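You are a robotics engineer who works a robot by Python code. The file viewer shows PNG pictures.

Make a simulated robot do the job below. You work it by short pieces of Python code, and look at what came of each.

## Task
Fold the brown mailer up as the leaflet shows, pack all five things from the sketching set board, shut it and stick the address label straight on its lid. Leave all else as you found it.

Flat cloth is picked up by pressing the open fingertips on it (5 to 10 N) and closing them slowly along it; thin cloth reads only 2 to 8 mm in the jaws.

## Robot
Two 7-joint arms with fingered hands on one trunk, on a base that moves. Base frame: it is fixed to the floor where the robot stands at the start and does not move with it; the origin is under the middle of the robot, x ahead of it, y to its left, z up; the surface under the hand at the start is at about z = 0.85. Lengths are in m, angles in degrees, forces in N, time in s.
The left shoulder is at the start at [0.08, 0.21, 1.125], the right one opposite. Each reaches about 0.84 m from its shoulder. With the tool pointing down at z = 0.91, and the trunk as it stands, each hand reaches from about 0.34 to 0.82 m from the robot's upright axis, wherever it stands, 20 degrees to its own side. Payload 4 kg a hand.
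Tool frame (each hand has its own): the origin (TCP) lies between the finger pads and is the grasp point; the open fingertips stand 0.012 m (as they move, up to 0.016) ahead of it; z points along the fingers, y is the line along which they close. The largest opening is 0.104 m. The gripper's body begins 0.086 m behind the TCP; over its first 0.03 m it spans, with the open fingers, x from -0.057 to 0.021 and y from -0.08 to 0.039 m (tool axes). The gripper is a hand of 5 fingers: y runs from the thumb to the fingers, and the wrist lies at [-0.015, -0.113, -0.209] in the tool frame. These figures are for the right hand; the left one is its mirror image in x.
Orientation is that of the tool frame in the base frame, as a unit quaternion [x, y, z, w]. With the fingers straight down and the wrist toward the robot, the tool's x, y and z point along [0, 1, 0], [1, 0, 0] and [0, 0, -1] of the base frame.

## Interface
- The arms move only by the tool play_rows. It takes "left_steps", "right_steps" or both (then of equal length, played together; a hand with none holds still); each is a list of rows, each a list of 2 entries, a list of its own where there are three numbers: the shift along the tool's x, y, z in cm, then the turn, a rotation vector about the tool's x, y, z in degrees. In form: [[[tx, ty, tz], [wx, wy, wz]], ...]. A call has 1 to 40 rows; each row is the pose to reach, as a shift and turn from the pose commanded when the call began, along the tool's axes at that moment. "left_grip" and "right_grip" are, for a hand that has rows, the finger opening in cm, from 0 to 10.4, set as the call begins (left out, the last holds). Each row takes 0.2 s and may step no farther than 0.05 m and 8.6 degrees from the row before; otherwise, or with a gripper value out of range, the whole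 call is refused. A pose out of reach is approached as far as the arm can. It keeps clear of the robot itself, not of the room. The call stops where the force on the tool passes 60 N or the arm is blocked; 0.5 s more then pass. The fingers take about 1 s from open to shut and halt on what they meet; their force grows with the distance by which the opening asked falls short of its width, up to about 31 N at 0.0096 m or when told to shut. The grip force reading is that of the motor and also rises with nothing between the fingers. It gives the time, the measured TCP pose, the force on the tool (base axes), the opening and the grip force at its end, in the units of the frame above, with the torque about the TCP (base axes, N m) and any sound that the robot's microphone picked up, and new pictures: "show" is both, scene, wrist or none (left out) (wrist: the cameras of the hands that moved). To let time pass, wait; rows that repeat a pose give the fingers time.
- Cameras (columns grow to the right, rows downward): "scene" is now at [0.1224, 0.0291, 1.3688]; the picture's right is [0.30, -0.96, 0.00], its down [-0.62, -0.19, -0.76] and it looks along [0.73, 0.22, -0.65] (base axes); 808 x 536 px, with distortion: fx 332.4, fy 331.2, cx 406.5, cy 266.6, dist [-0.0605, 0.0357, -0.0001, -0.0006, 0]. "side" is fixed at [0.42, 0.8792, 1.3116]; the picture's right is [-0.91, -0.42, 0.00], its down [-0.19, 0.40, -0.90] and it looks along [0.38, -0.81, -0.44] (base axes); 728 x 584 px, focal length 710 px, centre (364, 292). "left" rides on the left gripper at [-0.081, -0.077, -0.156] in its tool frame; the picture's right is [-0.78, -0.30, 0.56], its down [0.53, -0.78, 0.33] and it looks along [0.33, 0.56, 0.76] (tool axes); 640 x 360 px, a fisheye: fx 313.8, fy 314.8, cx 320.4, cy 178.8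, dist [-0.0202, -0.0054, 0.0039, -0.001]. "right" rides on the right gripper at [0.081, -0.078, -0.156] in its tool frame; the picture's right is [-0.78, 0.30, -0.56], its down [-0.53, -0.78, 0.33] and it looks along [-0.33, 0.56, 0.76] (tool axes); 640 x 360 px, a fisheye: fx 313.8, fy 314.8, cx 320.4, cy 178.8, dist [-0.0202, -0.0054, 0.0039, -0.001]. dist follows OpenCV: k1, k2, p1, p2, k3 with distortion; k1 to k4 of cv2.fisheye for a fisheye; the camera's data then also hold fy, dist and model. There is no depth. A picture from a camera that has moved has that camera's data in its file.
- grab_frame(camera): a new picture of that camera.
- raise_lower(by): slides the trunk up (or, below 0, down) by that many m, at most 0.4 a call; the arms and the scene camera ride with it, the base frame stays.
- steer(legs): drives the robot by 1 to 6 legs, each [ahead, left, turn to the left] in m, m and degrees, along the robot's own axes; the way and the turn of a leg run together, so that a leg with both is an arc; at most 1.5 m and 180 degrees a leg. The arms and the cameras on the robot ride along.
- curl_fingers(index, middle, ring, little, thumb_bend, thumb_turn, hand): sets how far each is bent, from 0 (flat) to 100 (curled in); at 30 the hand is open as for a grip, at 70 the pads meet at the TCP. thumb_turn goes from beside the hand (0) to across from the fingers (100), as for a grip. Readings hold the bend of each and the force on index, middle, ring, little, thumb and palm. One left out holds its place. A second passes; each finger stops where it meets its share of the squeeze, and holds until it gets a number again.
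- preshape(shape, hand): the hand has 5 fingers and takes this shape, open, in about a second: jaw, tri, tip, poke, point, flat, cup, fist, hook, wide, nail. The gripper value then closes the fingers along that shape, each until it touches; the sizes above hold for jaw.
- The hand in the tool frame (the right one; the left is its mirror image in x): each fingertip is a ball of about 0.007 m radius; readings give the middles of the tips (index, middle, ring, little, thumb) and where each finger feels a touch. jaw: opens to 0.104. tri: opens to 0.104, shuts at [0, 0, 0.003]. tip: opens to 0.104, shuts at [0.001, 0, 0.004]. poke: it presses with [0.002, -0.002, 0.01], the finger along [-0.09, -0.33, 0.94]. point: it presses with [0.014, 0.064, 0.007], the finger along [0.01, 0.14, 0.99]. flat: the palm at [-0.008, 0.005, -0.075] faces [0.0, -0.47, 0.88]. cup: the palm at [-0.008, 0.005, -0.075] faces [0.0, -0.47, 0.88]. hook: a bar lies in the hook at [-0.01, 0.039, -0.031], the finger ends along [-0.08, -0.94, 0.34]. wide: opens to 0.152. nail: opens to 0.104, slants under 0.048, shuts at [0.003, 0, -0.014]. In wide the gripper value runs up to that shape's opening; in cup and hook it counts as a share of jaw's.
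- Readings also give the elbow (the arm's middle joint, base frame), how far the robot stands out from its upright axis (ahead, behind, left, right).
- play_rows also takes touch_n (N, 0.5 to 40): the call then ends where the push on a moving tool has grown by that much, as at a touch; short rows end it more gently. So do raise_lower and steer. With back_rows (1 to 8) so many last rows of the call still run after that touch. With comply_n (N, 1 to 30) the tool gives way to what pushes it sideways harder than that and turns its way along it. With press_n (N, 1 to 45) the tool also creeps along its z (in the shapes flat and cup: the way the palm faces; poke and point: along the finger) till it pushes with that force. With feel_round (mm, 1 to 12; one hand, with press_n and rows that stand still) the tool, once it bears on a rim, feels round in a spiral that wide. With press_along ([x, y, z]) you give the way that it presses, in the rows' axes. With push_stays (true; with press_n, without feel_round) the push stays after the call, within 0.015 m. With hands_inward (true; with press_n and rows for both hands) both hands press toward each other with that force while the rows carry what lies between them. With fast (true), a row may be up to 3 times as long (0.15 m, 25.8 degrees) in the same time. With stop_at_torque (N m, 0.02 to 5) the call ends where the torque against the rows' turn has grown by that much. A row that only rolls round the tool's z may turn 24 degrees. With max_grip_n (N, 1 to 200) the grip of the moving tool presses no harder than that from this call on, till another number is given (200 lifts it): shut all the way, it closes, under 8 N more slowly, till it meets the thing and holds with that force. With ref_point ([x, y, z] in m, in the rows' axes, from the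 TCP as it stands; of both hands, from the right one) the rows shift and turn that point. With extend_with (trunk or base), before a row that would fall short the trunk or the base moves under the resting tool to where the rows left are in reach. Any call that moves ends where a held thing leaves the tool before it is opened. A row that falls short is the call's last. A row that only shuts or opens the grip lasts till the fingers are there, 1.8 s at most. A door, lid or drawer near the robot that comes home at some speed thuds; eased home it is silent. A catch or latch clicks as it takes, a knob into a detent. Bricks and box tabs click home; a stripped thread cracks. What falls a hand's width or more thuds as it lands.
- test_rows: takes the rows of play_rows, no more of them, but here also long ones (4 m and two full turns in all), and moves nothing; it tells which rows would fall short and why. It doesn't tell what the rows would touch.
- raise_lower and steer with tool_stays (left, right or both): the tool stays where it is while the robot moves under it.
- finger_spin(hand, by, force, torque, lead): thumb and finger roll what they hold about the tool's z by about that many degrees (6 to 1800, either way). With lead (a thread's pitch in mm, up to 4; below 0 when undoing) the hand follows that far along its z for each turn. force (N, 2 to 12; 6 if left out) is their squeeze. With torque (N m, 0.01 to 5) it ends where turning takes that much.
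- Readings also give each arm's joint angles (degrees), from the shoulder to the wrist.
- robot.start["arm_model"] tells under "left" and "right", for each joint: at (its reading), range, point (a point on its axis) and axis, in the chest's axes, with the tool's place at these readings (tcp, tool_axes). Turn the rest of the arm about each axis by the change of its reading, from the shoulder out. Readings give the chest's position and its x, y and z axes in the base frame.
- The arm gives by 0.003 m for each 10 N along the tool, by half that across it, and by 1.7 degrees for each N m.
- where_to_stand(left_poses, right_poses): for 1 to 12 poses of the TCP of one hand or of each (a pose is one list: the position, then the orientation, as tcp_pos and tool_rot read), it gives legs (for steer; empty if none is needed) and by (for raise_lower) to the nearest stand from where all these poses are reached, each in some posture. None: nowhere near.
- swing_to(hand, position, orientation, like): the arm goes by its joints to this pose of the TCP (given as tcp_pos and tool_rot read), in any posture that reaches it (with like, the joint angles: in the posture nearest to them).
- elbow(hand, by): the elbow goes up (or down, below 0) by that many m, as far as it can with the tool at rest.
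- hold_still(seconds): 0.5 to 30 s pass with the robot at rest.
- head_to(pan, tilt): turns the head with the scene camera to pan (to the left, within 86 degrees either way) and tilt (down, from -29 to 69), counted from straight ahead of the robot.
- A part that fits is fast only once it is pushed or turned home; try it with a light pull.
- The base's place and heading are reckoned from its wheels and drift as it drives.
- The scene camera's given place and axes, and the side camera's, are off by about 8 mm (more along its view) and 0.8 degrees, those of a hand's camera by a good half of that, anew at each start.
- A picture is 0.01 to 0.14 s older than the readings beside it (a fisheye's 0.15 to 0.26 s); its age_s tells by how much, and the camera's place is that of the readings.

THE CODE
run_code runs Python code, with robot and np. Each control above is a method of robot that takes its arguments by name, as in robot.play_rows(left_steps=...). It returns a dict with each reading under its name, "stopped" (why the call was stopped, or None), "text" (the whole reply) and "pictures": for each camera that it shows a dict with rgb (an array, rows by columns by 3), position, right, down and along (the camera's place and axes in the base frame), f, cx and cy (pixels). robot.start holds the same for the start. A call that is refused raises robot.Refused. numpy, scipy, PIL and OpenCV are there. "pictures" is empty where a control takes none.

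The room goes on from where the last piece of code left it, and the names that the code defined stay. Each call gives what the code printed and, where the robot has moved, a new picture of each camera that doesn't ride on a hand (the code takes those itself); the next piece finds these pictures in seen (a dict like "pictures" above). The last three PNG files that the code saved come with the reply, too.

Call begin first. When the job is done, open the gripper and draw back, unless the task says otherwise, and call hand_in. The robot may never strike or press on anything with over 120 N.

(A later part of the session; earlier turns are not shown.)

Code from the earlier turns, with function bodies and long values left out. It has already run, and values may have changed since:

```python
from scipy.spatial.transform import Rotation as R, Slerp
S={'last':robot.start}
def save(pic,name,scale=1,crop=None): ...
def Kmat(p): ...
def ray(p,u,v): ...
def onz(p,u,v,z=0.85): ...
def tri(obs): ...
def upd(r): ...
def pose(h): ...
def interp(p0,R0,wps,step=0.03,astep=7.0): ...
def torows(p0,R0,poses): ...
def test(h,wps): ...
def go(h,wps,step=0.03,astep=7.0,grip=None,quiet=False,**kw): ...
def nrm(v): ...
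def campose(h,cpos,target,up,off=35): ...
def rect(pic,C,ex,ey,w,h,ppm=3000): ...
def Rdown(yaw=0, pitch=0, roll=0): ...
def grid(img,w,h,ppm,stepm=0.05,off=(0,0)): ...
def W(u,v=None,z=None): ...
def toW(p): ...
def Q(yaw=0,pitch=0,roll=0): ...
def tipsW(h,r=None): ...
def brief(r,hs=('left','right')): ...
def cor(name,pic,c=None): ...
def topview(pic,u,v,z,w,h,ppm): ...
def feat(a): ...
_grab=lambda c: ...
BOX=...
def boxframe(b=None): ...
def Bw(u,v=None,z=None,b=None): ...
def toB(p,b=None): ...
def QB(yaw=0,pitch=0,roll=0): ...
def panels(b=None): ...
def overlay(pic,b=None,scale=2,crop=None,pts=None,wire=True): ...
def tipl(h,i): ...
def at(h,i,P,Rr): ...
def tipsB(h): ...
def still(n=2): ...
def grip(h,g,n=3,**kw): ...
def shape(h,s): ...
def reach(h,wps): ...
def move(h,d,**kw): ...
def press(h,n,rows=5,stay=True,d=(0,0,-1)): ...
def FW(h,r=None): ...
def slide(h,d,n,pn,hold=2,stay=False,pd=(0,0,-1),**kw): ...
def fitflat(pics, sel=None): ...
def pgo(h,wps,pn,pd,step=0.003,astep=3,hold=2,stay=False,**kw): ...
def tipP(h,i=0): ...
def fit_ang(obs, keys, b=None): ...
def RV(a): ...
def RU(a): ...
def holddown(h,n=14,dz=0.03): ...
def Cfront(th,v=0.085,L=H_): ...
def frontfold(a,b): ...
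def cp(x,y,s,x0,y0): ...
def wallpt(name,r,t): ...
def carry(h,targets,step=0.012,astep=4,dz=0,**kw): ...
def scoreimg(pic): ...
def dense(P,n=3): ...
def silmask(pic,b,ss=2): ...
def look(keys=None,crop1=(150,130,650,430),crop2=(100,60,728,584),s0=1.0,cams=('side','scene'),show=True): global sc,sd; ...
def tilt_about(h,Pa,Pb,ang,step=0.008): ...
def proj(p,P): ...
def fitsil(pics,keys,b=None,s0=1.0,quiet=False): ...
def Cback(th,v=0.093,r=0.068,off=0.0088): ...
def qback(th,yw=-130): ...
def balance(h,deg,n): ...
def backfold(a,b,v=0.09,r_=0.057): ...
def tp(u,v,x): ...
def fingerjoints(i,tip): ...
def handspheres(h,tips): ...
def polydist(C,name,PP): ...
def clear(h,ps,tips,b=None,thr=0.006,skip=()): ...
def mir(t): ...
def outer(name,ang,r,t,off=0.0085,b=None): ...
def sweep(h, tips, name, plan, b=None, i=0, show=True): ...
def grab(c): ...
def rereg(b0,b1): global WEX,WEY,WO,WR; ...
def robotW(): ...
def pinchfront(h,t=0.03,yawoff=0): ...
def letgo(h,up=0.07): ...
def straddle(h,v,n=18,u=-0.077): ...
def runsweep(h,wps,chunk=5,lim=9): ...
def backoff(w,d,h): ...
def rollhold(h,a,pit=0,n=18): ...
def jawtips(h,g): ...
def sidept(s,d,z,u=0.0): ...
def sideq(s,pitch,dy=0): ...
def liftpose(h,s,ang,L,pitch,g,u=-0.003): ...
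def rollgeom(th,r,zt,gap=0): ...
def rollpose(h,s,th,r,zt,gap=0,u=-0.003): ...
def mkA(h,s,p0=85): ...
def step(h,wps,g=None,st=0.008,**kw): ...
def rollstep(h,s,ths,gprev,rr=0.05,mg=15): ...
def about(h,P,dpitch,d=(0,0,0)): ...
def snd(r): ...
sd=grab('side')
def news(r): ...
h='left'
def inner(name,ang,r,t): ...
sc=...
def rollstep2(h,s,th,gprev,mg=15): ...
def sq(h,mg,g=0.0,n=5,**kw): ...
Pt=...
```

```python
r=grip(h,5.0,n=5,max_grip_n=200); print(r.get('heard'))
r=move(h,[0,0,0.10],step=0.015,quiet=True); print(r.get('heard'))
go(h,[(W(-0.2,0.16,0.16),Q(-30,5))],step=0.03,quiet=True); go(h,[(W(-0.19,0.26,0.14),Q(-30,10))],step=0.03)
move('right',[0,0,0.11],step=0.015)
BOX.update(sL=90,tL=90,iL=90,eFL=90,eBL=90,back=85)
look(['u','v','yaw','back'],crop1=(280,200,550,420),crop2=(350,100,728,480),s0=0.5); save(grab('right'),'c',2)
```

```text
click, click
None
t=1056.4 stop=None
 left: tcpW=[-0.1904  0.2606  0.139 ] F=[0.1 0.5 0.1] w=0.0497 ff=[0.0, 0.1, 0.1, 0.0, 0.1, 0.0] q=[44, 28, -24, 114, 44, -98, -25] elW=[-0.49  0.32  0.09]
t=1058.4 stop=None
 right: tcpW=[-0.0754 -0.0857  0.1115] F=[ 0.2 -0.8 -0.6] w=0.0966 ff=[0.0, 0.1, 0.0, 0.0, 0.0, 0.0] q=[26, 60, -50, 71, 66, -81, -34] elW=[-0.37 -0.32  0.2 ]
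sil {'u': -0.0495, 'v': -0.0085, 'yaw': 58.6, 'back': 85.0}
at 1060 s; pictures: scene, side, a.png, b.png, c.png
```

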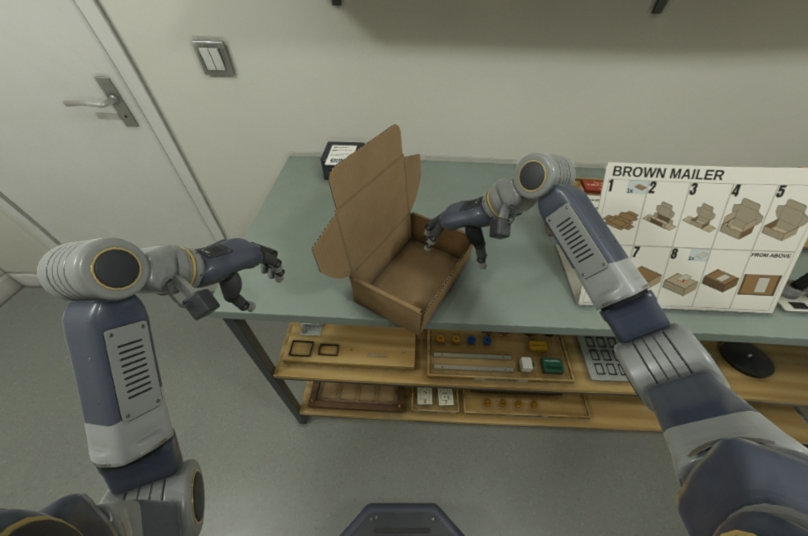

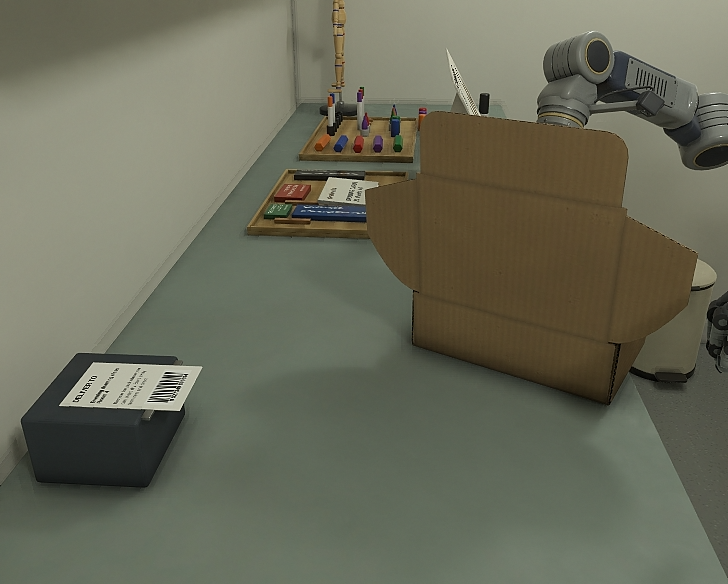

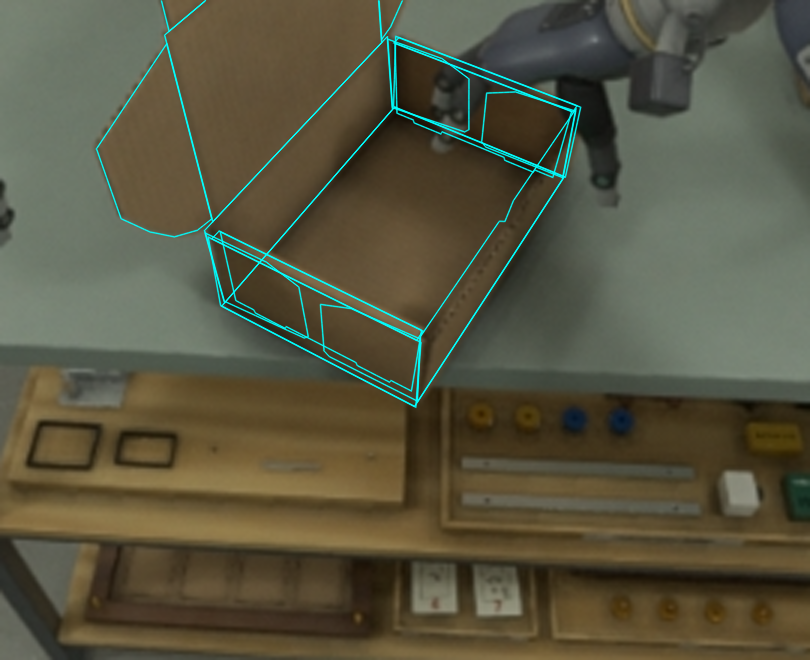

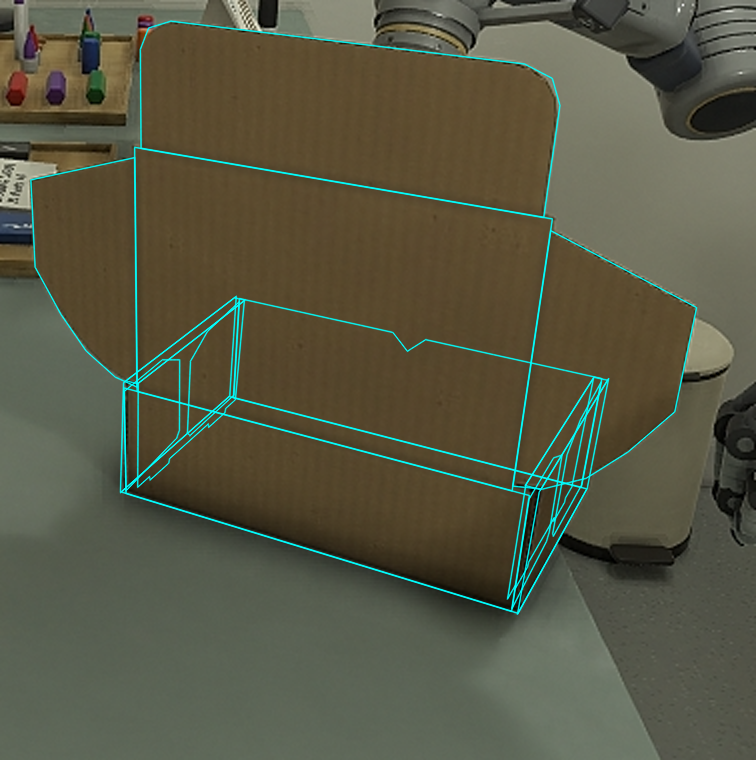

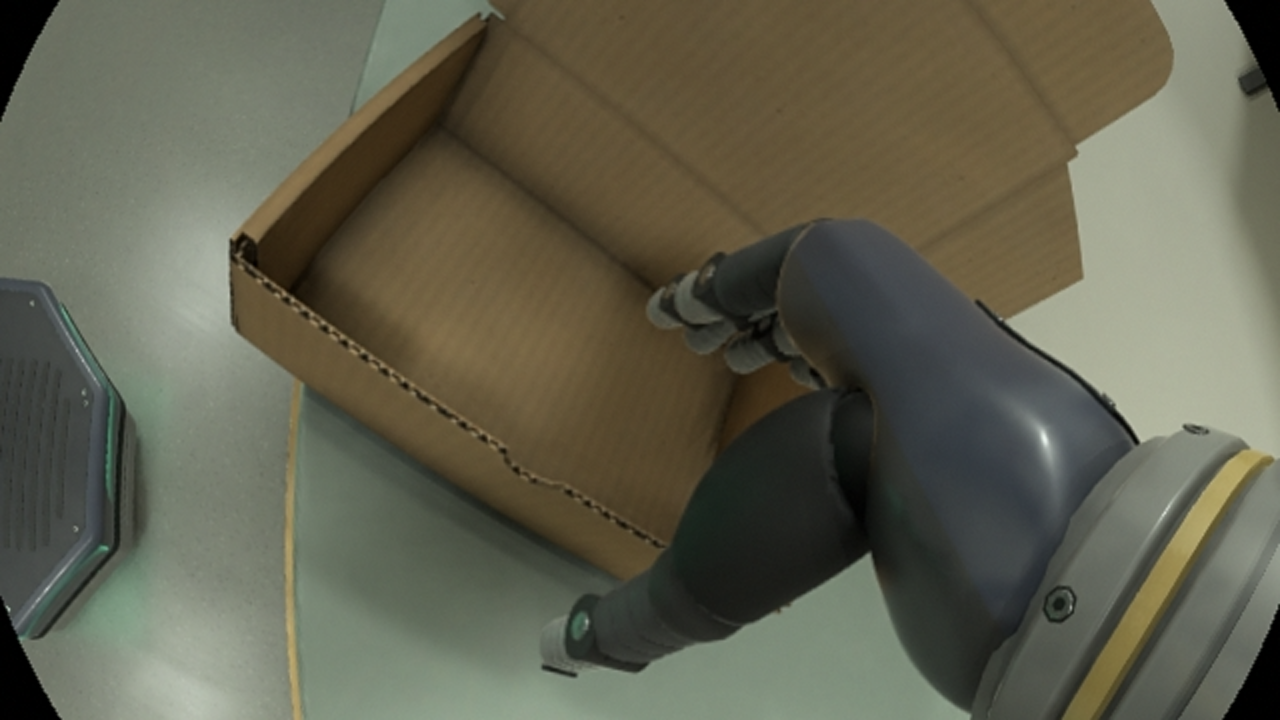

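```python
pinchfront('right',0.015,2)
look(['u','v','yaw'],s0=1,show=False)
r=carry('right',[(0.0,-0.04,35),(0.04,-0.07,0)])
letgo('right')
go('right',[(W(-0.2,-0.2,0.17),Q(20,5))],step=0.03)
look(['u','v','yaw','back'],crop1=(200,60,650,460), crop2=(150,40,728,480),s0=2); print(S['last']['stands out'])
```

```text
pinch [14.3, 3.3, 4.2, 0.1, 21.7, 0.0]
sil {'u': -0.0475, 'v': -0.007, 'yaw': 57.1}
t=1073.4 stop=None
 right: tcpW=[-0.04   -0.0566  0.0535] F=[ 0.5 -0.3 -1. ] w=0.0001 ff=[15.9, 2.3, 4.2, 0.3, 22.4, 0.0] q=[14, 50, -52, 75, 18, -75, 33] elW=[-0.37 -0.26  0.16]
t=1084.4 stop=None
 right: tcpW=[-0.2013 -0.198   0.1717] F=[ 0.4 -0.7 -0.5] w=0.0966 ff=[0.0, 0.0, 0.1, 0.0, 0.0, 0.0] q=[50, 41, -44, 119, 43, -99, 3] elW=[-0.48 -0.34  0.13]
sil {'u': 0.037, 'v': -0.072, 'yaw': 3.8, 'back': 86.1}
[0.54, 0.27, 0.374, 0.431]
at 1085 s; pictures: scene, side, a.png, b.png
```

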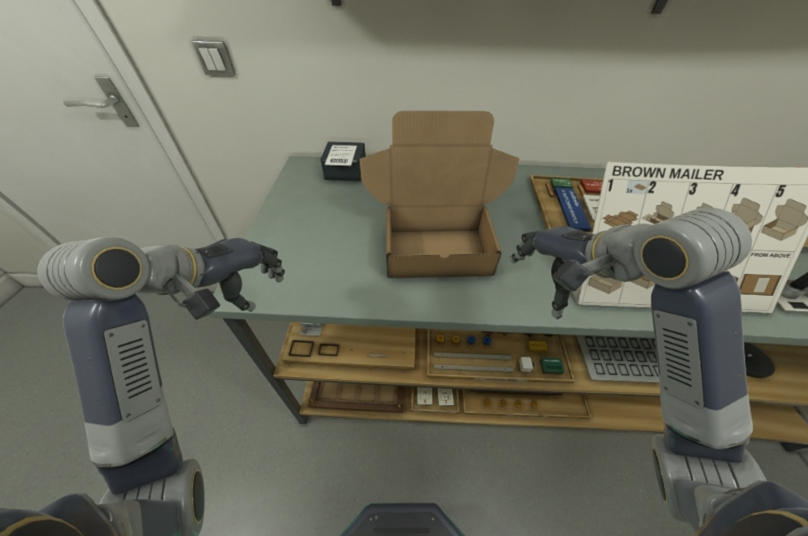

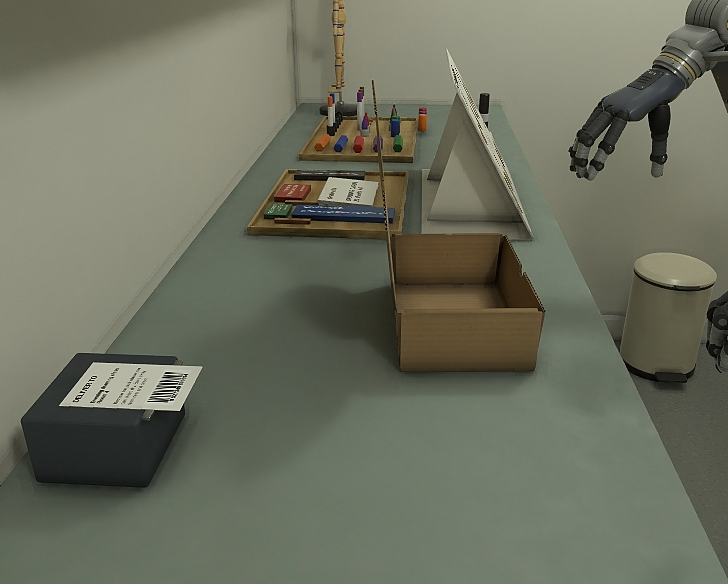

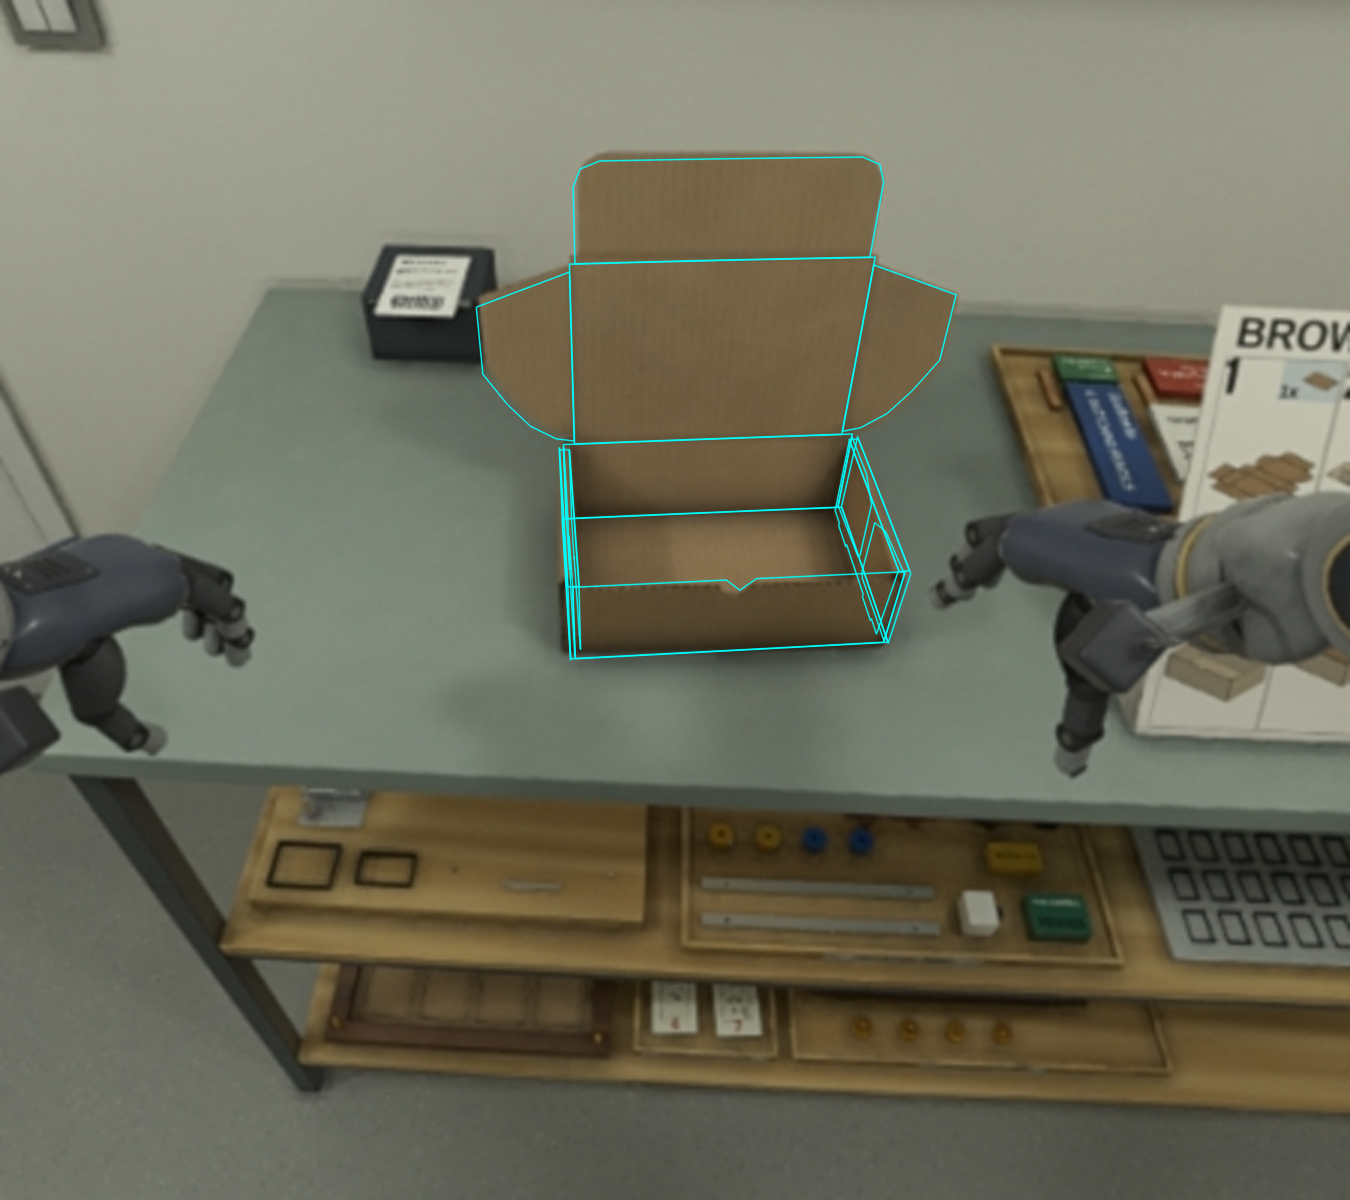

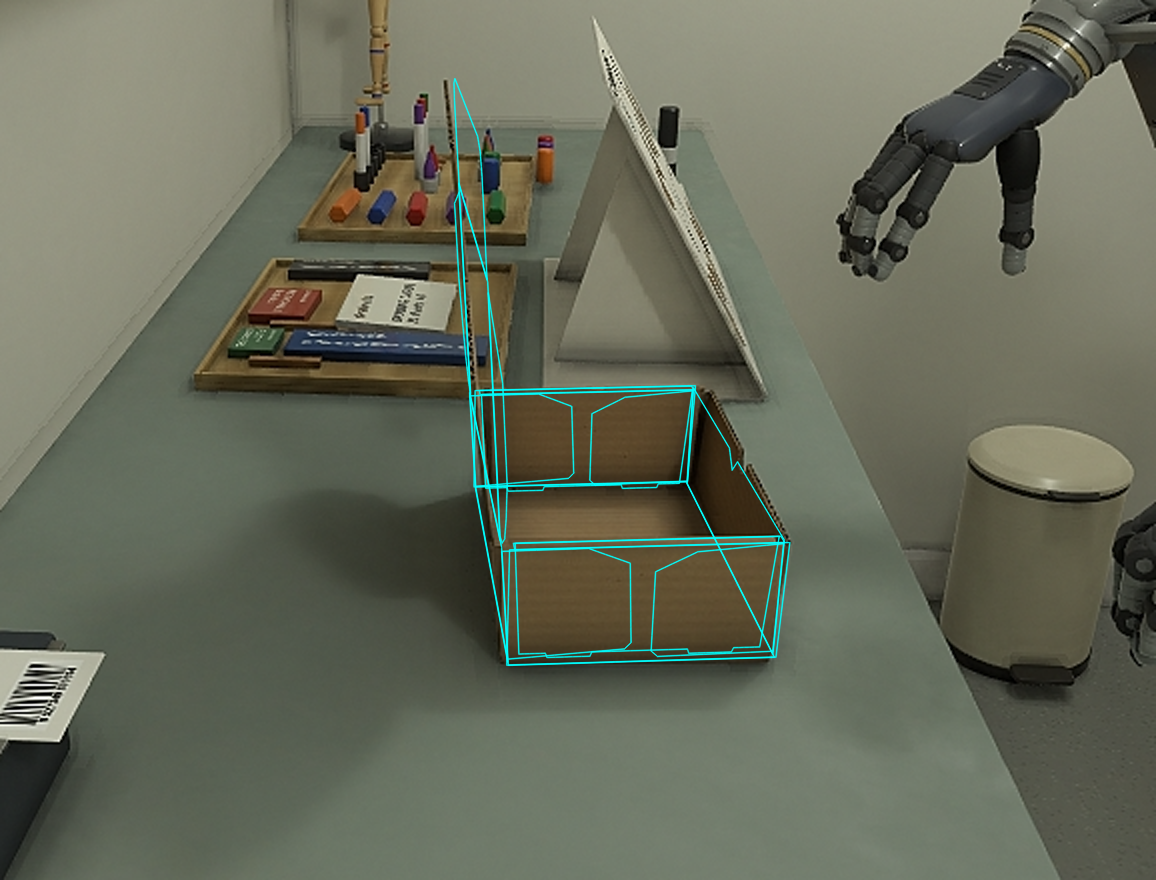

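```python
BOX.update(u=0.039,v=-0.068,front=87,back=84.5)
fitsil([sd,sc],['u','v','yaw','back','front','lid'],s0=0.5)
save(overlay(sc,scale=4,crop=(340,90,540,300)),'a'); save(overlay(sd,scale=3,crop=(340,60,570,390)),'b'); save(sd,'c',7,(240,160,420,245))
```

```text
sil {'u': 0.04, 'v': -0.071, 'yaw': 3.8, 'back': 88.6, 'front': 84.0, 'lid': -2.6}
at 1085 s; pictures: a.png, b.png, c.png
```

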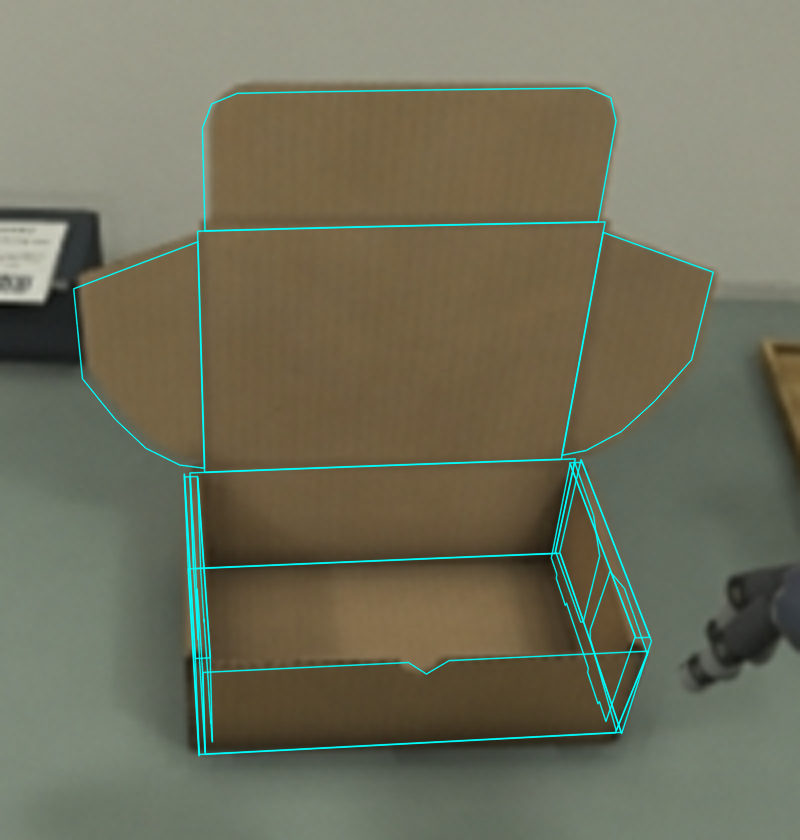

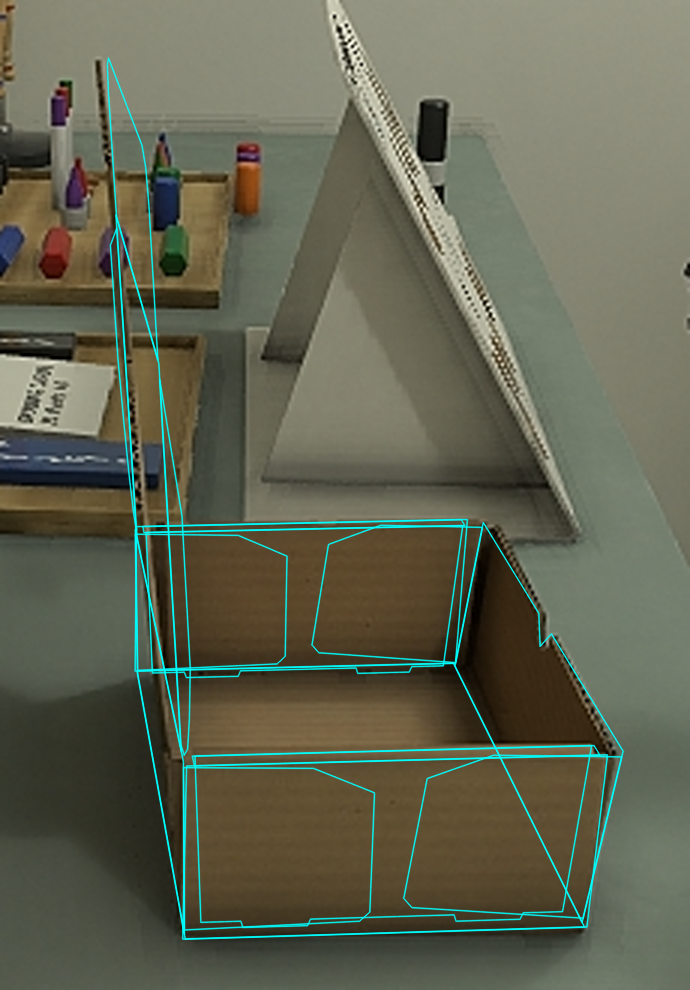

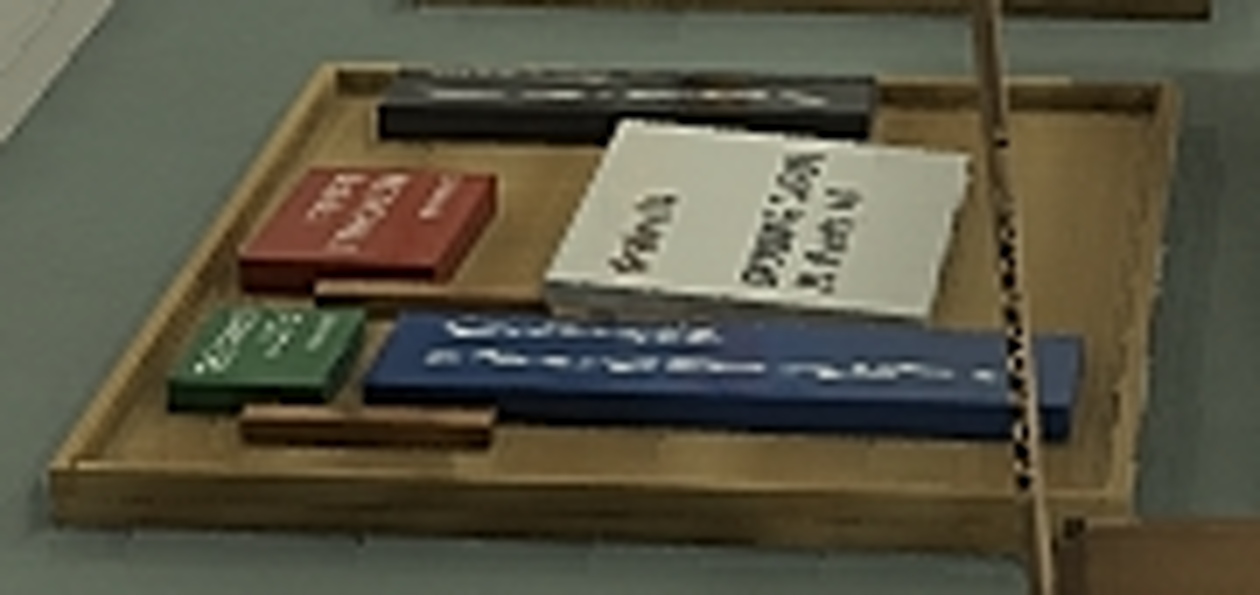

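```python
def spt(x,y,z): 
    u,v=cp(x,y,7,240,160); return np.round(toW(onz(sd,u,v,0.85+z)),3)
for n,z,pts in (('blue',0.026,[(366,371),(1066,398),(1083,338),(400,312)]),('green',0.026,[(168,381),(326,388),(364,311),(218,307)]),('red',0.026,[(240,258),(436,264),(496,174),(314,166)]),('white',0.022,[(546,280),(929,316),(970,157),(622,120)]),('black',0.026,[(379,104),(866,112),(877,78),(400,72)]),('board',0.02,[(50,468),(1135,497),(1180,82),(325,63)])):
    print(n,[spt(x,y,z)[:2].tolist() for x,y in pts])
go('right',[(W(-0.36,-0.36,0.10),Q(10,10))],step=0.03)
r=upd(robot.raise_lower(by=0.2)); brief(r)
r=upd(robot.head_to(pan=-30,tilt=45)); sc=grab('scene'); save(sc,'a',5,(330,120,600,300))
```

```text
blue [[0.294, -0.435], [0.114, -0.415], [0.109, -0.461], [0.289, -0.481]]
green [[0.344, -0.427], [0.302, -0.422], [0.299, -0.482], [0.338, -0.485]]
red [[0.338, -0.526], [0.284, -0.521], [0.274, -0.602], [0.327, -0.61]]
white [[0.254, -0.52], [0.149, -0.49], [0.138, -0.632], [0.242, -0.669]]
black [[0.315, -0.672], [0.169, -0.664], [0.166, -0.7], [0.312, -0.706]]
board [[0.367, -0.38], [0.098, -0.361], [0.073, -0.716], [0.339, -0.736]]
t=1088.9 stop=None
 right: tcpW=[-0.3606 -0.362   0.1001] F=[1.  0.3 0.1] w=0.0966 ff=[0.0, 0.0, 0.0, 0.1, 0.0, 0.0] q=[96, 10, -29, 125, 54, -109, -47] elW=[-0.6  -0.22  0.07]
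t=1092.0 stop=None
 left: tcpW=[-0.1899  0.2587  0.3376] F=[-0.1 -0.2  0.1] w=0.0497 ff=[0.0, 0.0, 0.1, 0.0, 0.0, 0.0] q=[44, 28, -25, 114, 44, -97, -25] elW=[-0.5   0.32  0.29]
 right: tcpW=[-0.3591 -0.3628  0.2983] F=[-0.2  0.4 -0.1] w=0.0966 ff=[0.0, 0.0, 0.0, 0.0, 0.0, 0.1] q=[92, 10, -25, 125, 54, -109, -47] elW=[-0.59 -0.22  0.27]
at 1094 s; pictures: scene, side, a.png
```

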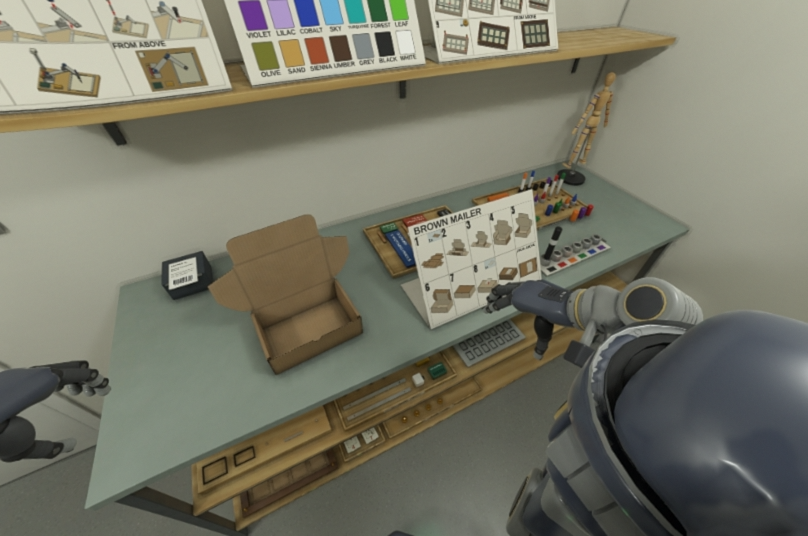

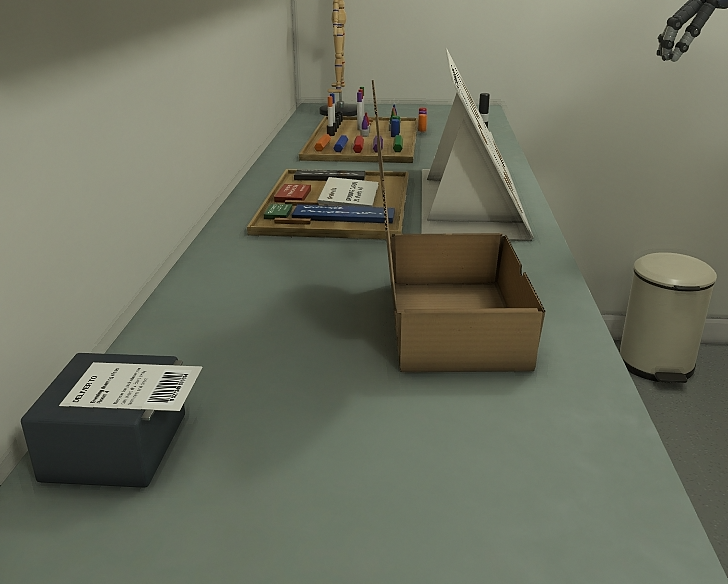

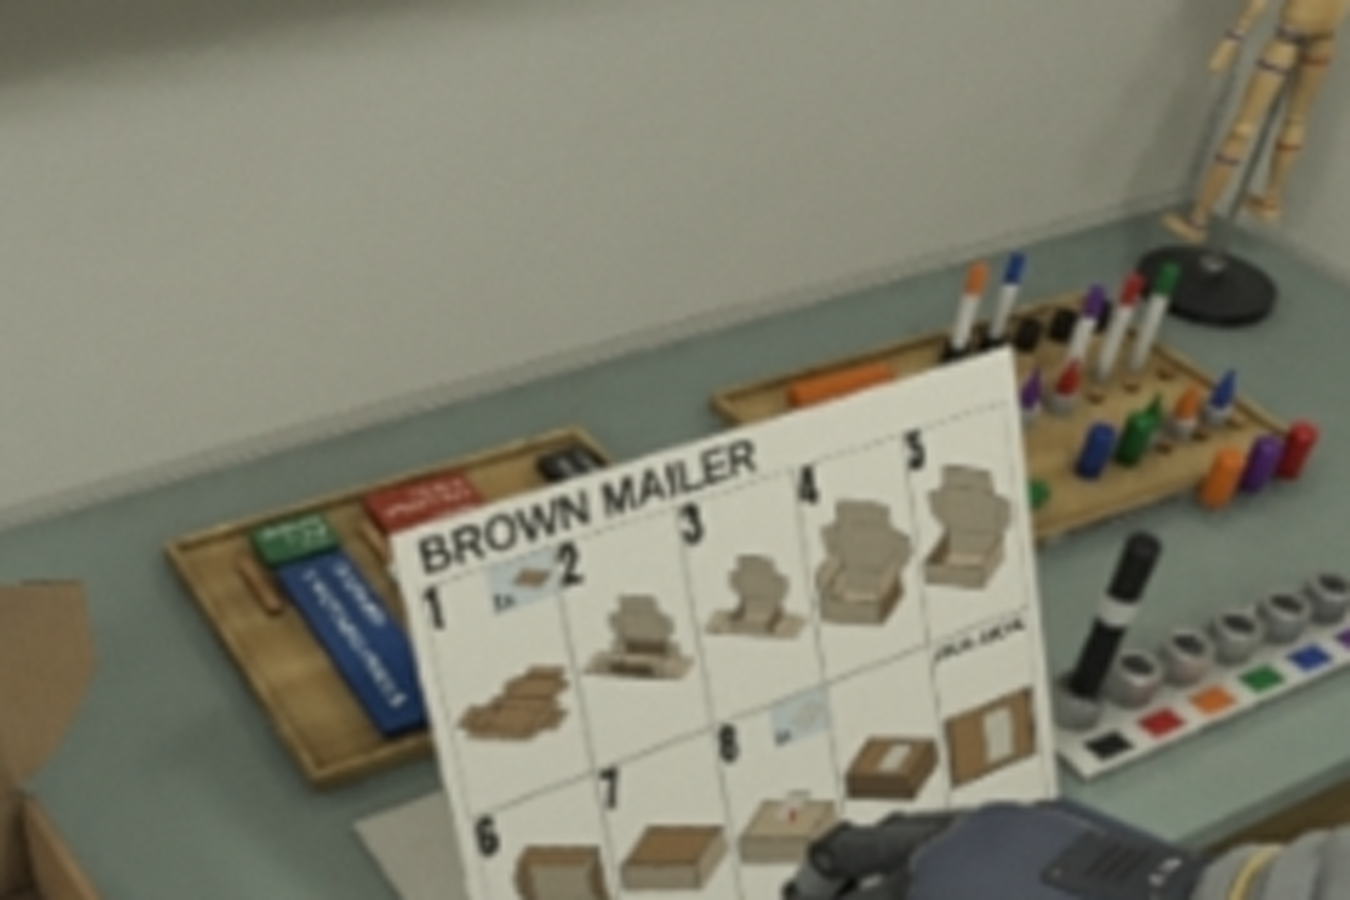

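```python
AM=robot.start['arm_model']
for k in ('at','point','axis','tcp','tool_axes'): print(k,np.round(AM['left'][k],3).tolist())
def FK(h,q):
    m=AM[h]; P=np.array(m['point'],float); Ax=np.array(m['axis'],float); d=np.radians(np.array(q,float)-m['at'])
    Rm=np.eye(3); t=np.zeros(3); pts=[]; axs=[]
    for i in range(7):
        p=Rm@P[i]+t; a=Rm@Ax[i]; pts.append(p); axs.append(a)
        Ri=R.from_rotvec(a/np.linalg.norm(a)*d[i]).as_matrix(); Rm=Ri@Rm; t=Ri@(t-p)+p
    return np.array(pts),np.array(axs),Rm@np.array(m['tcp'])+t,Rm@np.array(m['tool_axes']).T
r=S['last']; C=np.array(r['chest position']); CA=np.array(r['chest axes']).T
for h in('left','right'):
    pts,axs,tcp,Rt=FK(h,r[h+'_joint angles']); print(h,np.round(C+CA@tcp-r[h+'_tcp_pos'],4),np.degrees((R.from_matrix(CA@Rt).inv()*pose(h)[1]).as_rotvec()).round(1)); print(toW(C+pts@CA.T))
print(toW(C),robotW())
# leaflet corners
sd=grab('side')
print('TL',toW(tri([(sc,*cp(392,537,5,330,120)),(sd,447,48)])))
for n,(x,y) in dict(TR=(1010,346),TL=(392,537)).items(): print(n,toW(onz(sc,*cp(x,y,5,330,120),0.85+0.275)))
for x,y in ((0,130),(230,101),(440,71),(672,42)): print('shelf',toW(onz(sc,x,y,1.45)),toW(onz(sc,x,y,1.40)))
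```

```text
at [63.21, 84.02, -31.57, 100.45, 71.92, -115.38, 20.38]
point [[0.077, 0.208, 0.071], [0.077, 0.209, 0.001], [0.117, 0.288, -0.009], [0.201, 0.478, -0.047], [0.231, 0.431, 0.034], [0.315, 0.366, 0.208], [0.358, 0.366, 0.152]]
axis [[-0.003, -0.001, 1.0], [0.893, -0.451, 0.002], [-0.448, -0.888, 0.102], [0.737, -0.432, -0.519], [-0.415, 0.316, -0.853], [-0.278, -0.937, -0.212], [-0.605, -0.001, 0.796]]
tcp [0.43, 0.352, -0.001]
tool_axes [[0.0, 1.0, 0.002], [1.0, -0.0, 0.004], [0.004, 0.002, -1.0]]
left [-0.0023 -0.0011  0.0002] [ 0.1 -0.2 -0.1]
[[-0.5813  0.2301  0.6329]
 [-0.5812  0.2302  0.5629]
 [-0.5505  0.2596  0.4836]
 [-0.4963  0.3234  0.2898]
 [-0.4461  0.3244  0.3741]
 [-0.3114  0.3436  0.5261]
 [-0.2674  0.3185  0.4779]]
right [-0.0029 -0.0011 -0.    ] [ 0.1 -0.1 -0. ]
[[-0.586  -0.1898  0.6324]
 [-0.5859 -0.1898  0.5624]
 [-0.5865 -0.2051  0.4736]
 [-0.5956 -0.2226  0.2637]
 [-0.5695 -0.2718  0.3444]
 [-0.5049 -0.4044  0.4852]
 [-0.4546 -0.3953  0.4374]]
[-0.6604  0.0225  0.5624] [-0.6639  0.0217 -0.8   ]
Traceback (most recent call last):
  File "code116", line 16, in <module>
    print('TL',toW(tri([(sc,*cp(392,537,5,330,120)),(sd,447,48)])))
               ~~~^^^^^^^^^^^^^^^^^^^^^^^^^^^^^^^^^^^^^^^^^^^^^^^^
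  File "code12", line 5, in toW
    def toW(p): return WR.inv().apply(np.array(p,float)-WO)
                                      ~~~~~~~~^^^^^^^^^
ValueError: setting an array element with a sequence. The requested array has an inhomogeneous shape after 1 dimensions. The detected shape was (2,) + inhomogeneous part.
at 1096 s; pictures: none, as the robot has not moved
```

```python
t=tri([(sc,*cp(392,537,5,330,120)),(sd,447,48)]); print('TL',toW(t[0]),t[1])
zt=toW(t[0])[2]
for n,(x,y) in dict(TR=(1010,346),TL=(392,537)).items(): print(n,toW(onz(sc,*cp(x,y,5,330,120),0.85+zt)))
for x,y in ((0,130),(230,101),(440,71),(672,42)): print('shelf',toW(onz(sc,x,y,1.45)),toW(onz(sc,x,y,1.40)))
print(toW(sc['position']))
for x,y in ((122,285),(560,163),(688,229),(87,507)): print('table',toW(onz(sc,x,y,0.85)))
print('bracket', [np.round(ray(sc,x,y),3) for x,y in ((124,143),(403,97))])
```

```text
TL [ 0.0197 -0.3684  0.298 ] [np.float64(0.02307606736177888), np.float64(0.02307606736177888)]
TR [-0.0358 -0.7461  0.298 ]
TL [-0.0138 -0.353   0.298 ]
shelf [0.1094 0.2162 0.6   ] [0.2804 0.2782 0.55  ]
shelf [ 0.1012 -0.068   0.6   ] [ 0.2701 -0.0797  0.55  ]
shelf [ 0.0816 -0.4826  0.6   ] [ 0.2453 -0.6018  0.55  ]
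shelf [ 0.0253 -1.2624  0.6   ] [ 0.1744 -1.5839  0.55  ]
[-0.5497 -0.0228  0.7928]
table [0.5099 0.3996 0.    ]
table [ 0.3809 -1.4979 -0.    ]
table [-0.2514 -1.5227  0.    ]
table [-0.1351  0.44    0.    ]
bracket [array([[ 0.112, -0.13 ,  1.643],
       [ 0.784,  0.529, -0.325]]), array([[ 0.112, -0.13 ,  1.643],
       [ 0.946, -0.119, -0.302]])]
at 1096 s; pictures: none, as the robot has not moved
```

```python
t=tri([(sc,*cp(392,537,5,330,120)),(sd,457.5,91)]); print('TL',toW(t[0]),t[1])
t=tri([(sc,*cp(1010,346,5,330,120)),(sd,447,48)]); print('TR',toW(t[0]),t[1])
upd(robot.head_to(pan=-30,tilt=20)); hi=grab('scene')
upd(robot.raise_lower(by=-0.2)); lo=grab('scene')
save(hi,'a',1.7); save(lo,'b',1.7)
```

```text
TL [ 0.0189 -0.3744  0.2572] [np.float64(0.007950111913984655), np.float64(0.007950111913984367)]
TR [-0.0048 -0.7909  0.2656] [np.float64(0.0018937423904301987), np.float64(0.0018937423904300812)]
at 1103 s; pictures: scene, side, a.png, b.png
```

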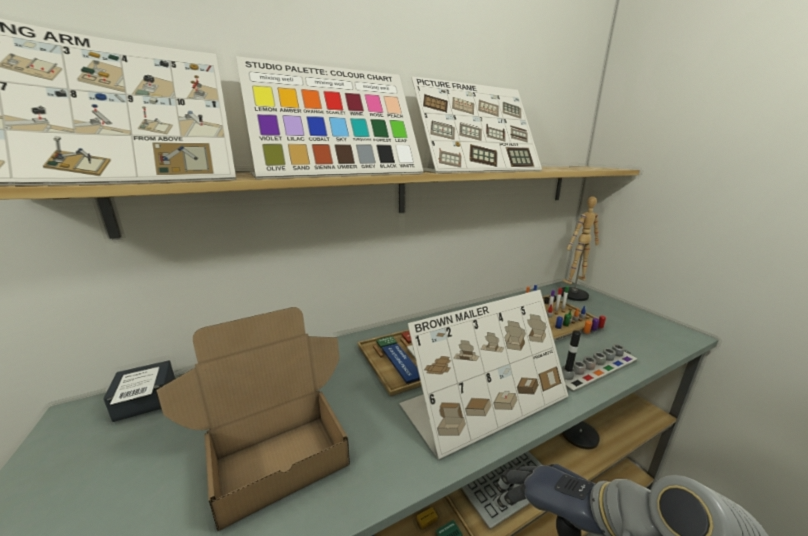

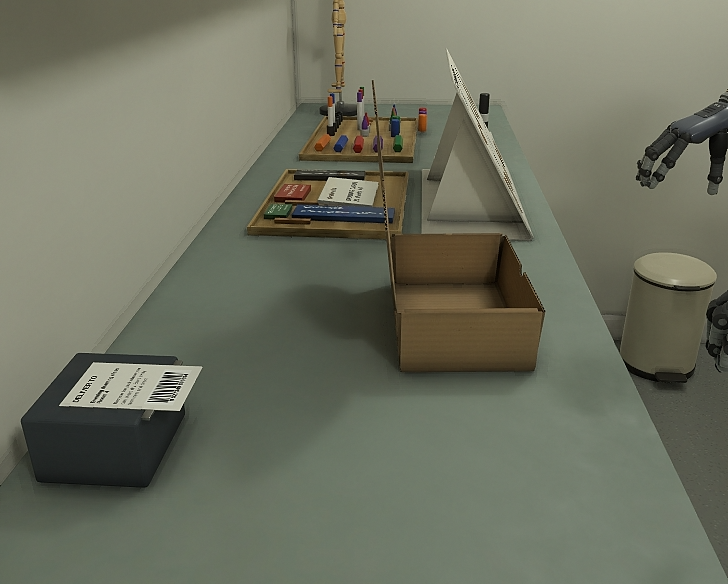

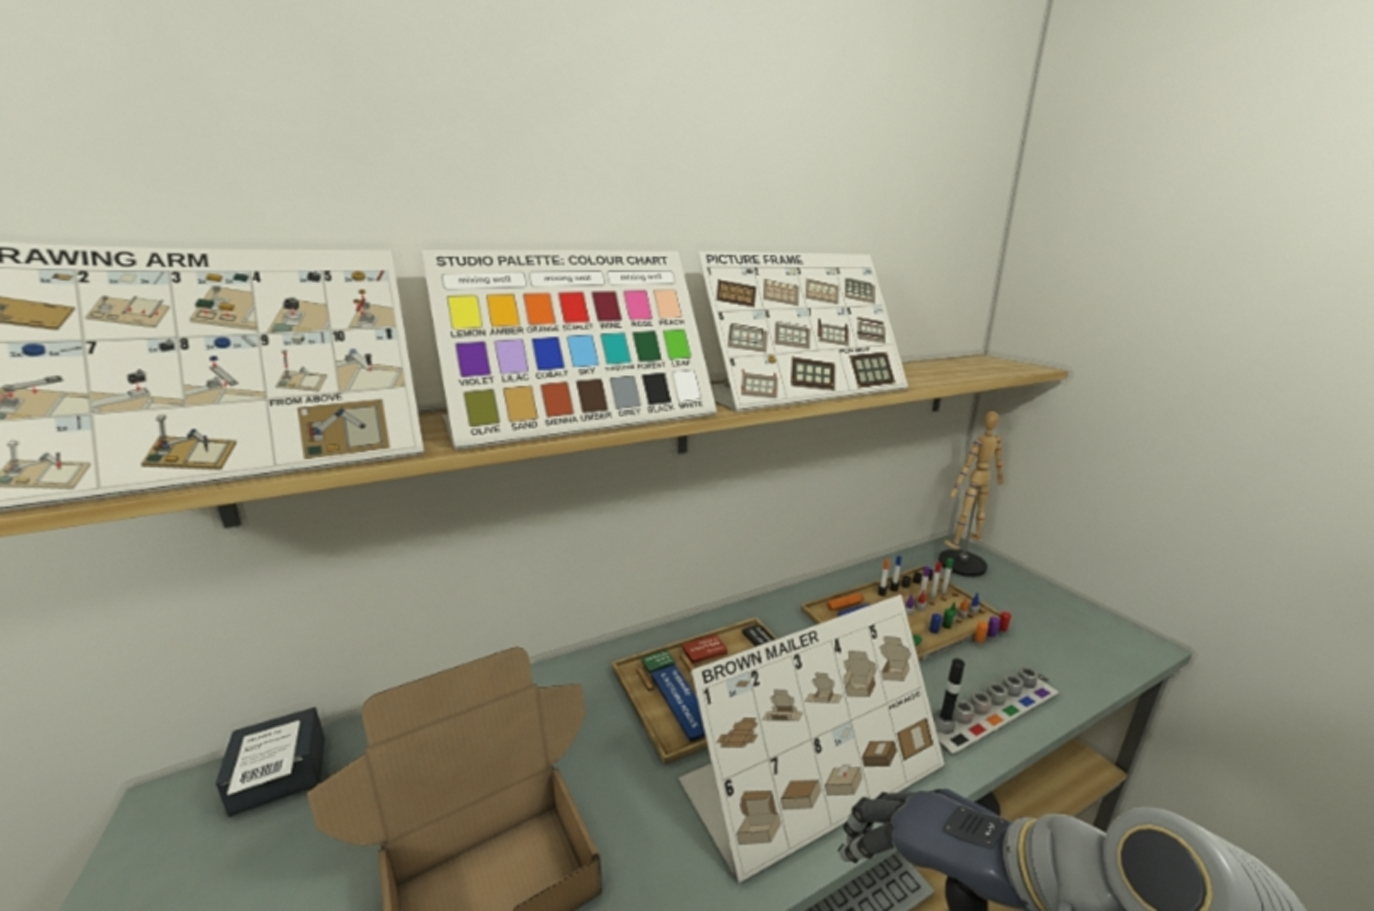

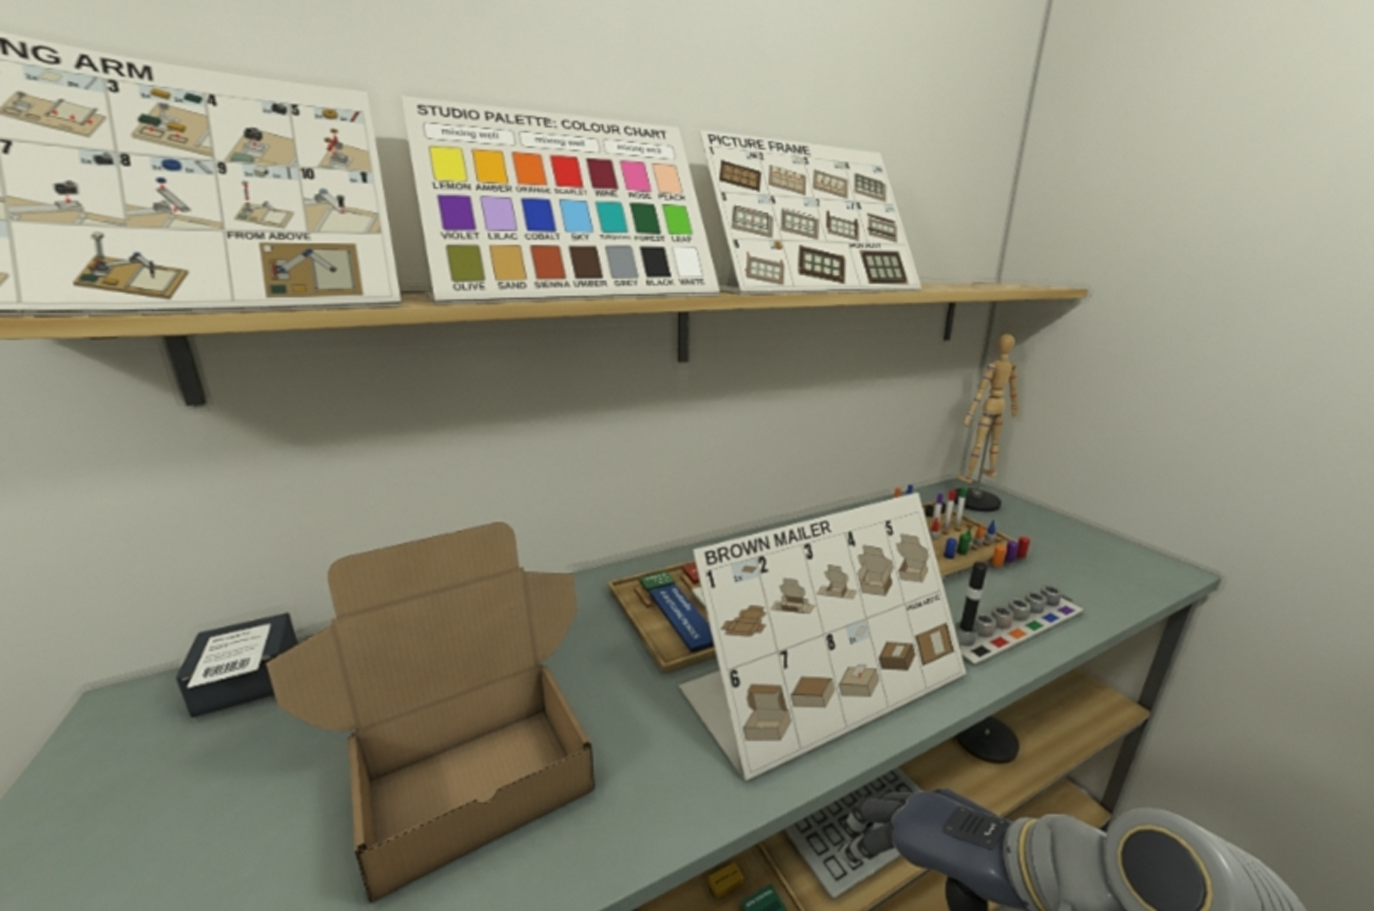

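```python
def T2(a,b): t=tri([(hi,a[0]/1.7,a[1]/1.7),(lo,b[0]/1.7,b[1]/1.7)]); return np.round(toW(t[0]),3),round(float(t[1][0]),4)
for n,a,b in (('shelfcorner',(1068,372),(1087,290)),('chartBL',(455,446),(435,299)),('chartBR',(716,414),(719,292)),('armBR',(423,452),(400,301)),('bracket1',(231,525),(195,404)),('bracket2',(682,452),(683,361)),('leafTL',(692,669),(694,548)),('leafTR',(901,596),(917,493)),('leafBL',(740,878),(746,777)),('leafBR',(943,764),(966,672)),('baseBL',(680,777),(680,686))):
    print(n,*T2(a,b))
```

```text
shelfcorner [ 0.152 -1.549  0.566] 0.0001
chartBL [ 0.261 -0.131  0.577] 0.0002
chartBR [ 0.224 -0.54   0.575] 0.0001
armBR [ 0.258 -0.089  0.576] 0.0002
bracket1 [0.512 0.187 0.421] 0.0004
bracket2 [ 0.458 -0.612  0.42 ] 0.0005
leafTL [ 0.019 -0.374  0.268] 0.0002
leafTR [-0.009 -0.787  0.266] 0.0009
leafBL [-0.121 -0.373 -0.002] 0.0005
leafBR [-0.158 -0.774  0.016] 0.0009
baseBL [ 0.071 -0.385 -0.009] 0.0004
at 1103 s; pictures: none, as the robot has not moved
```

```python
upd(robot.head_to(pan=0,tilt=69)); lo=grab('scene'); upd(robot.raise_lower(by=0.2)); hi=grab('scene')
save(hi,'a',1.7); save(lo,'b',1.7); print(S['last']['stands out'])
```

```text
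[0.537, 0.27, 0.374, 0.477]
at 1110 s; pictures: scene, side, a.png, b.png
```

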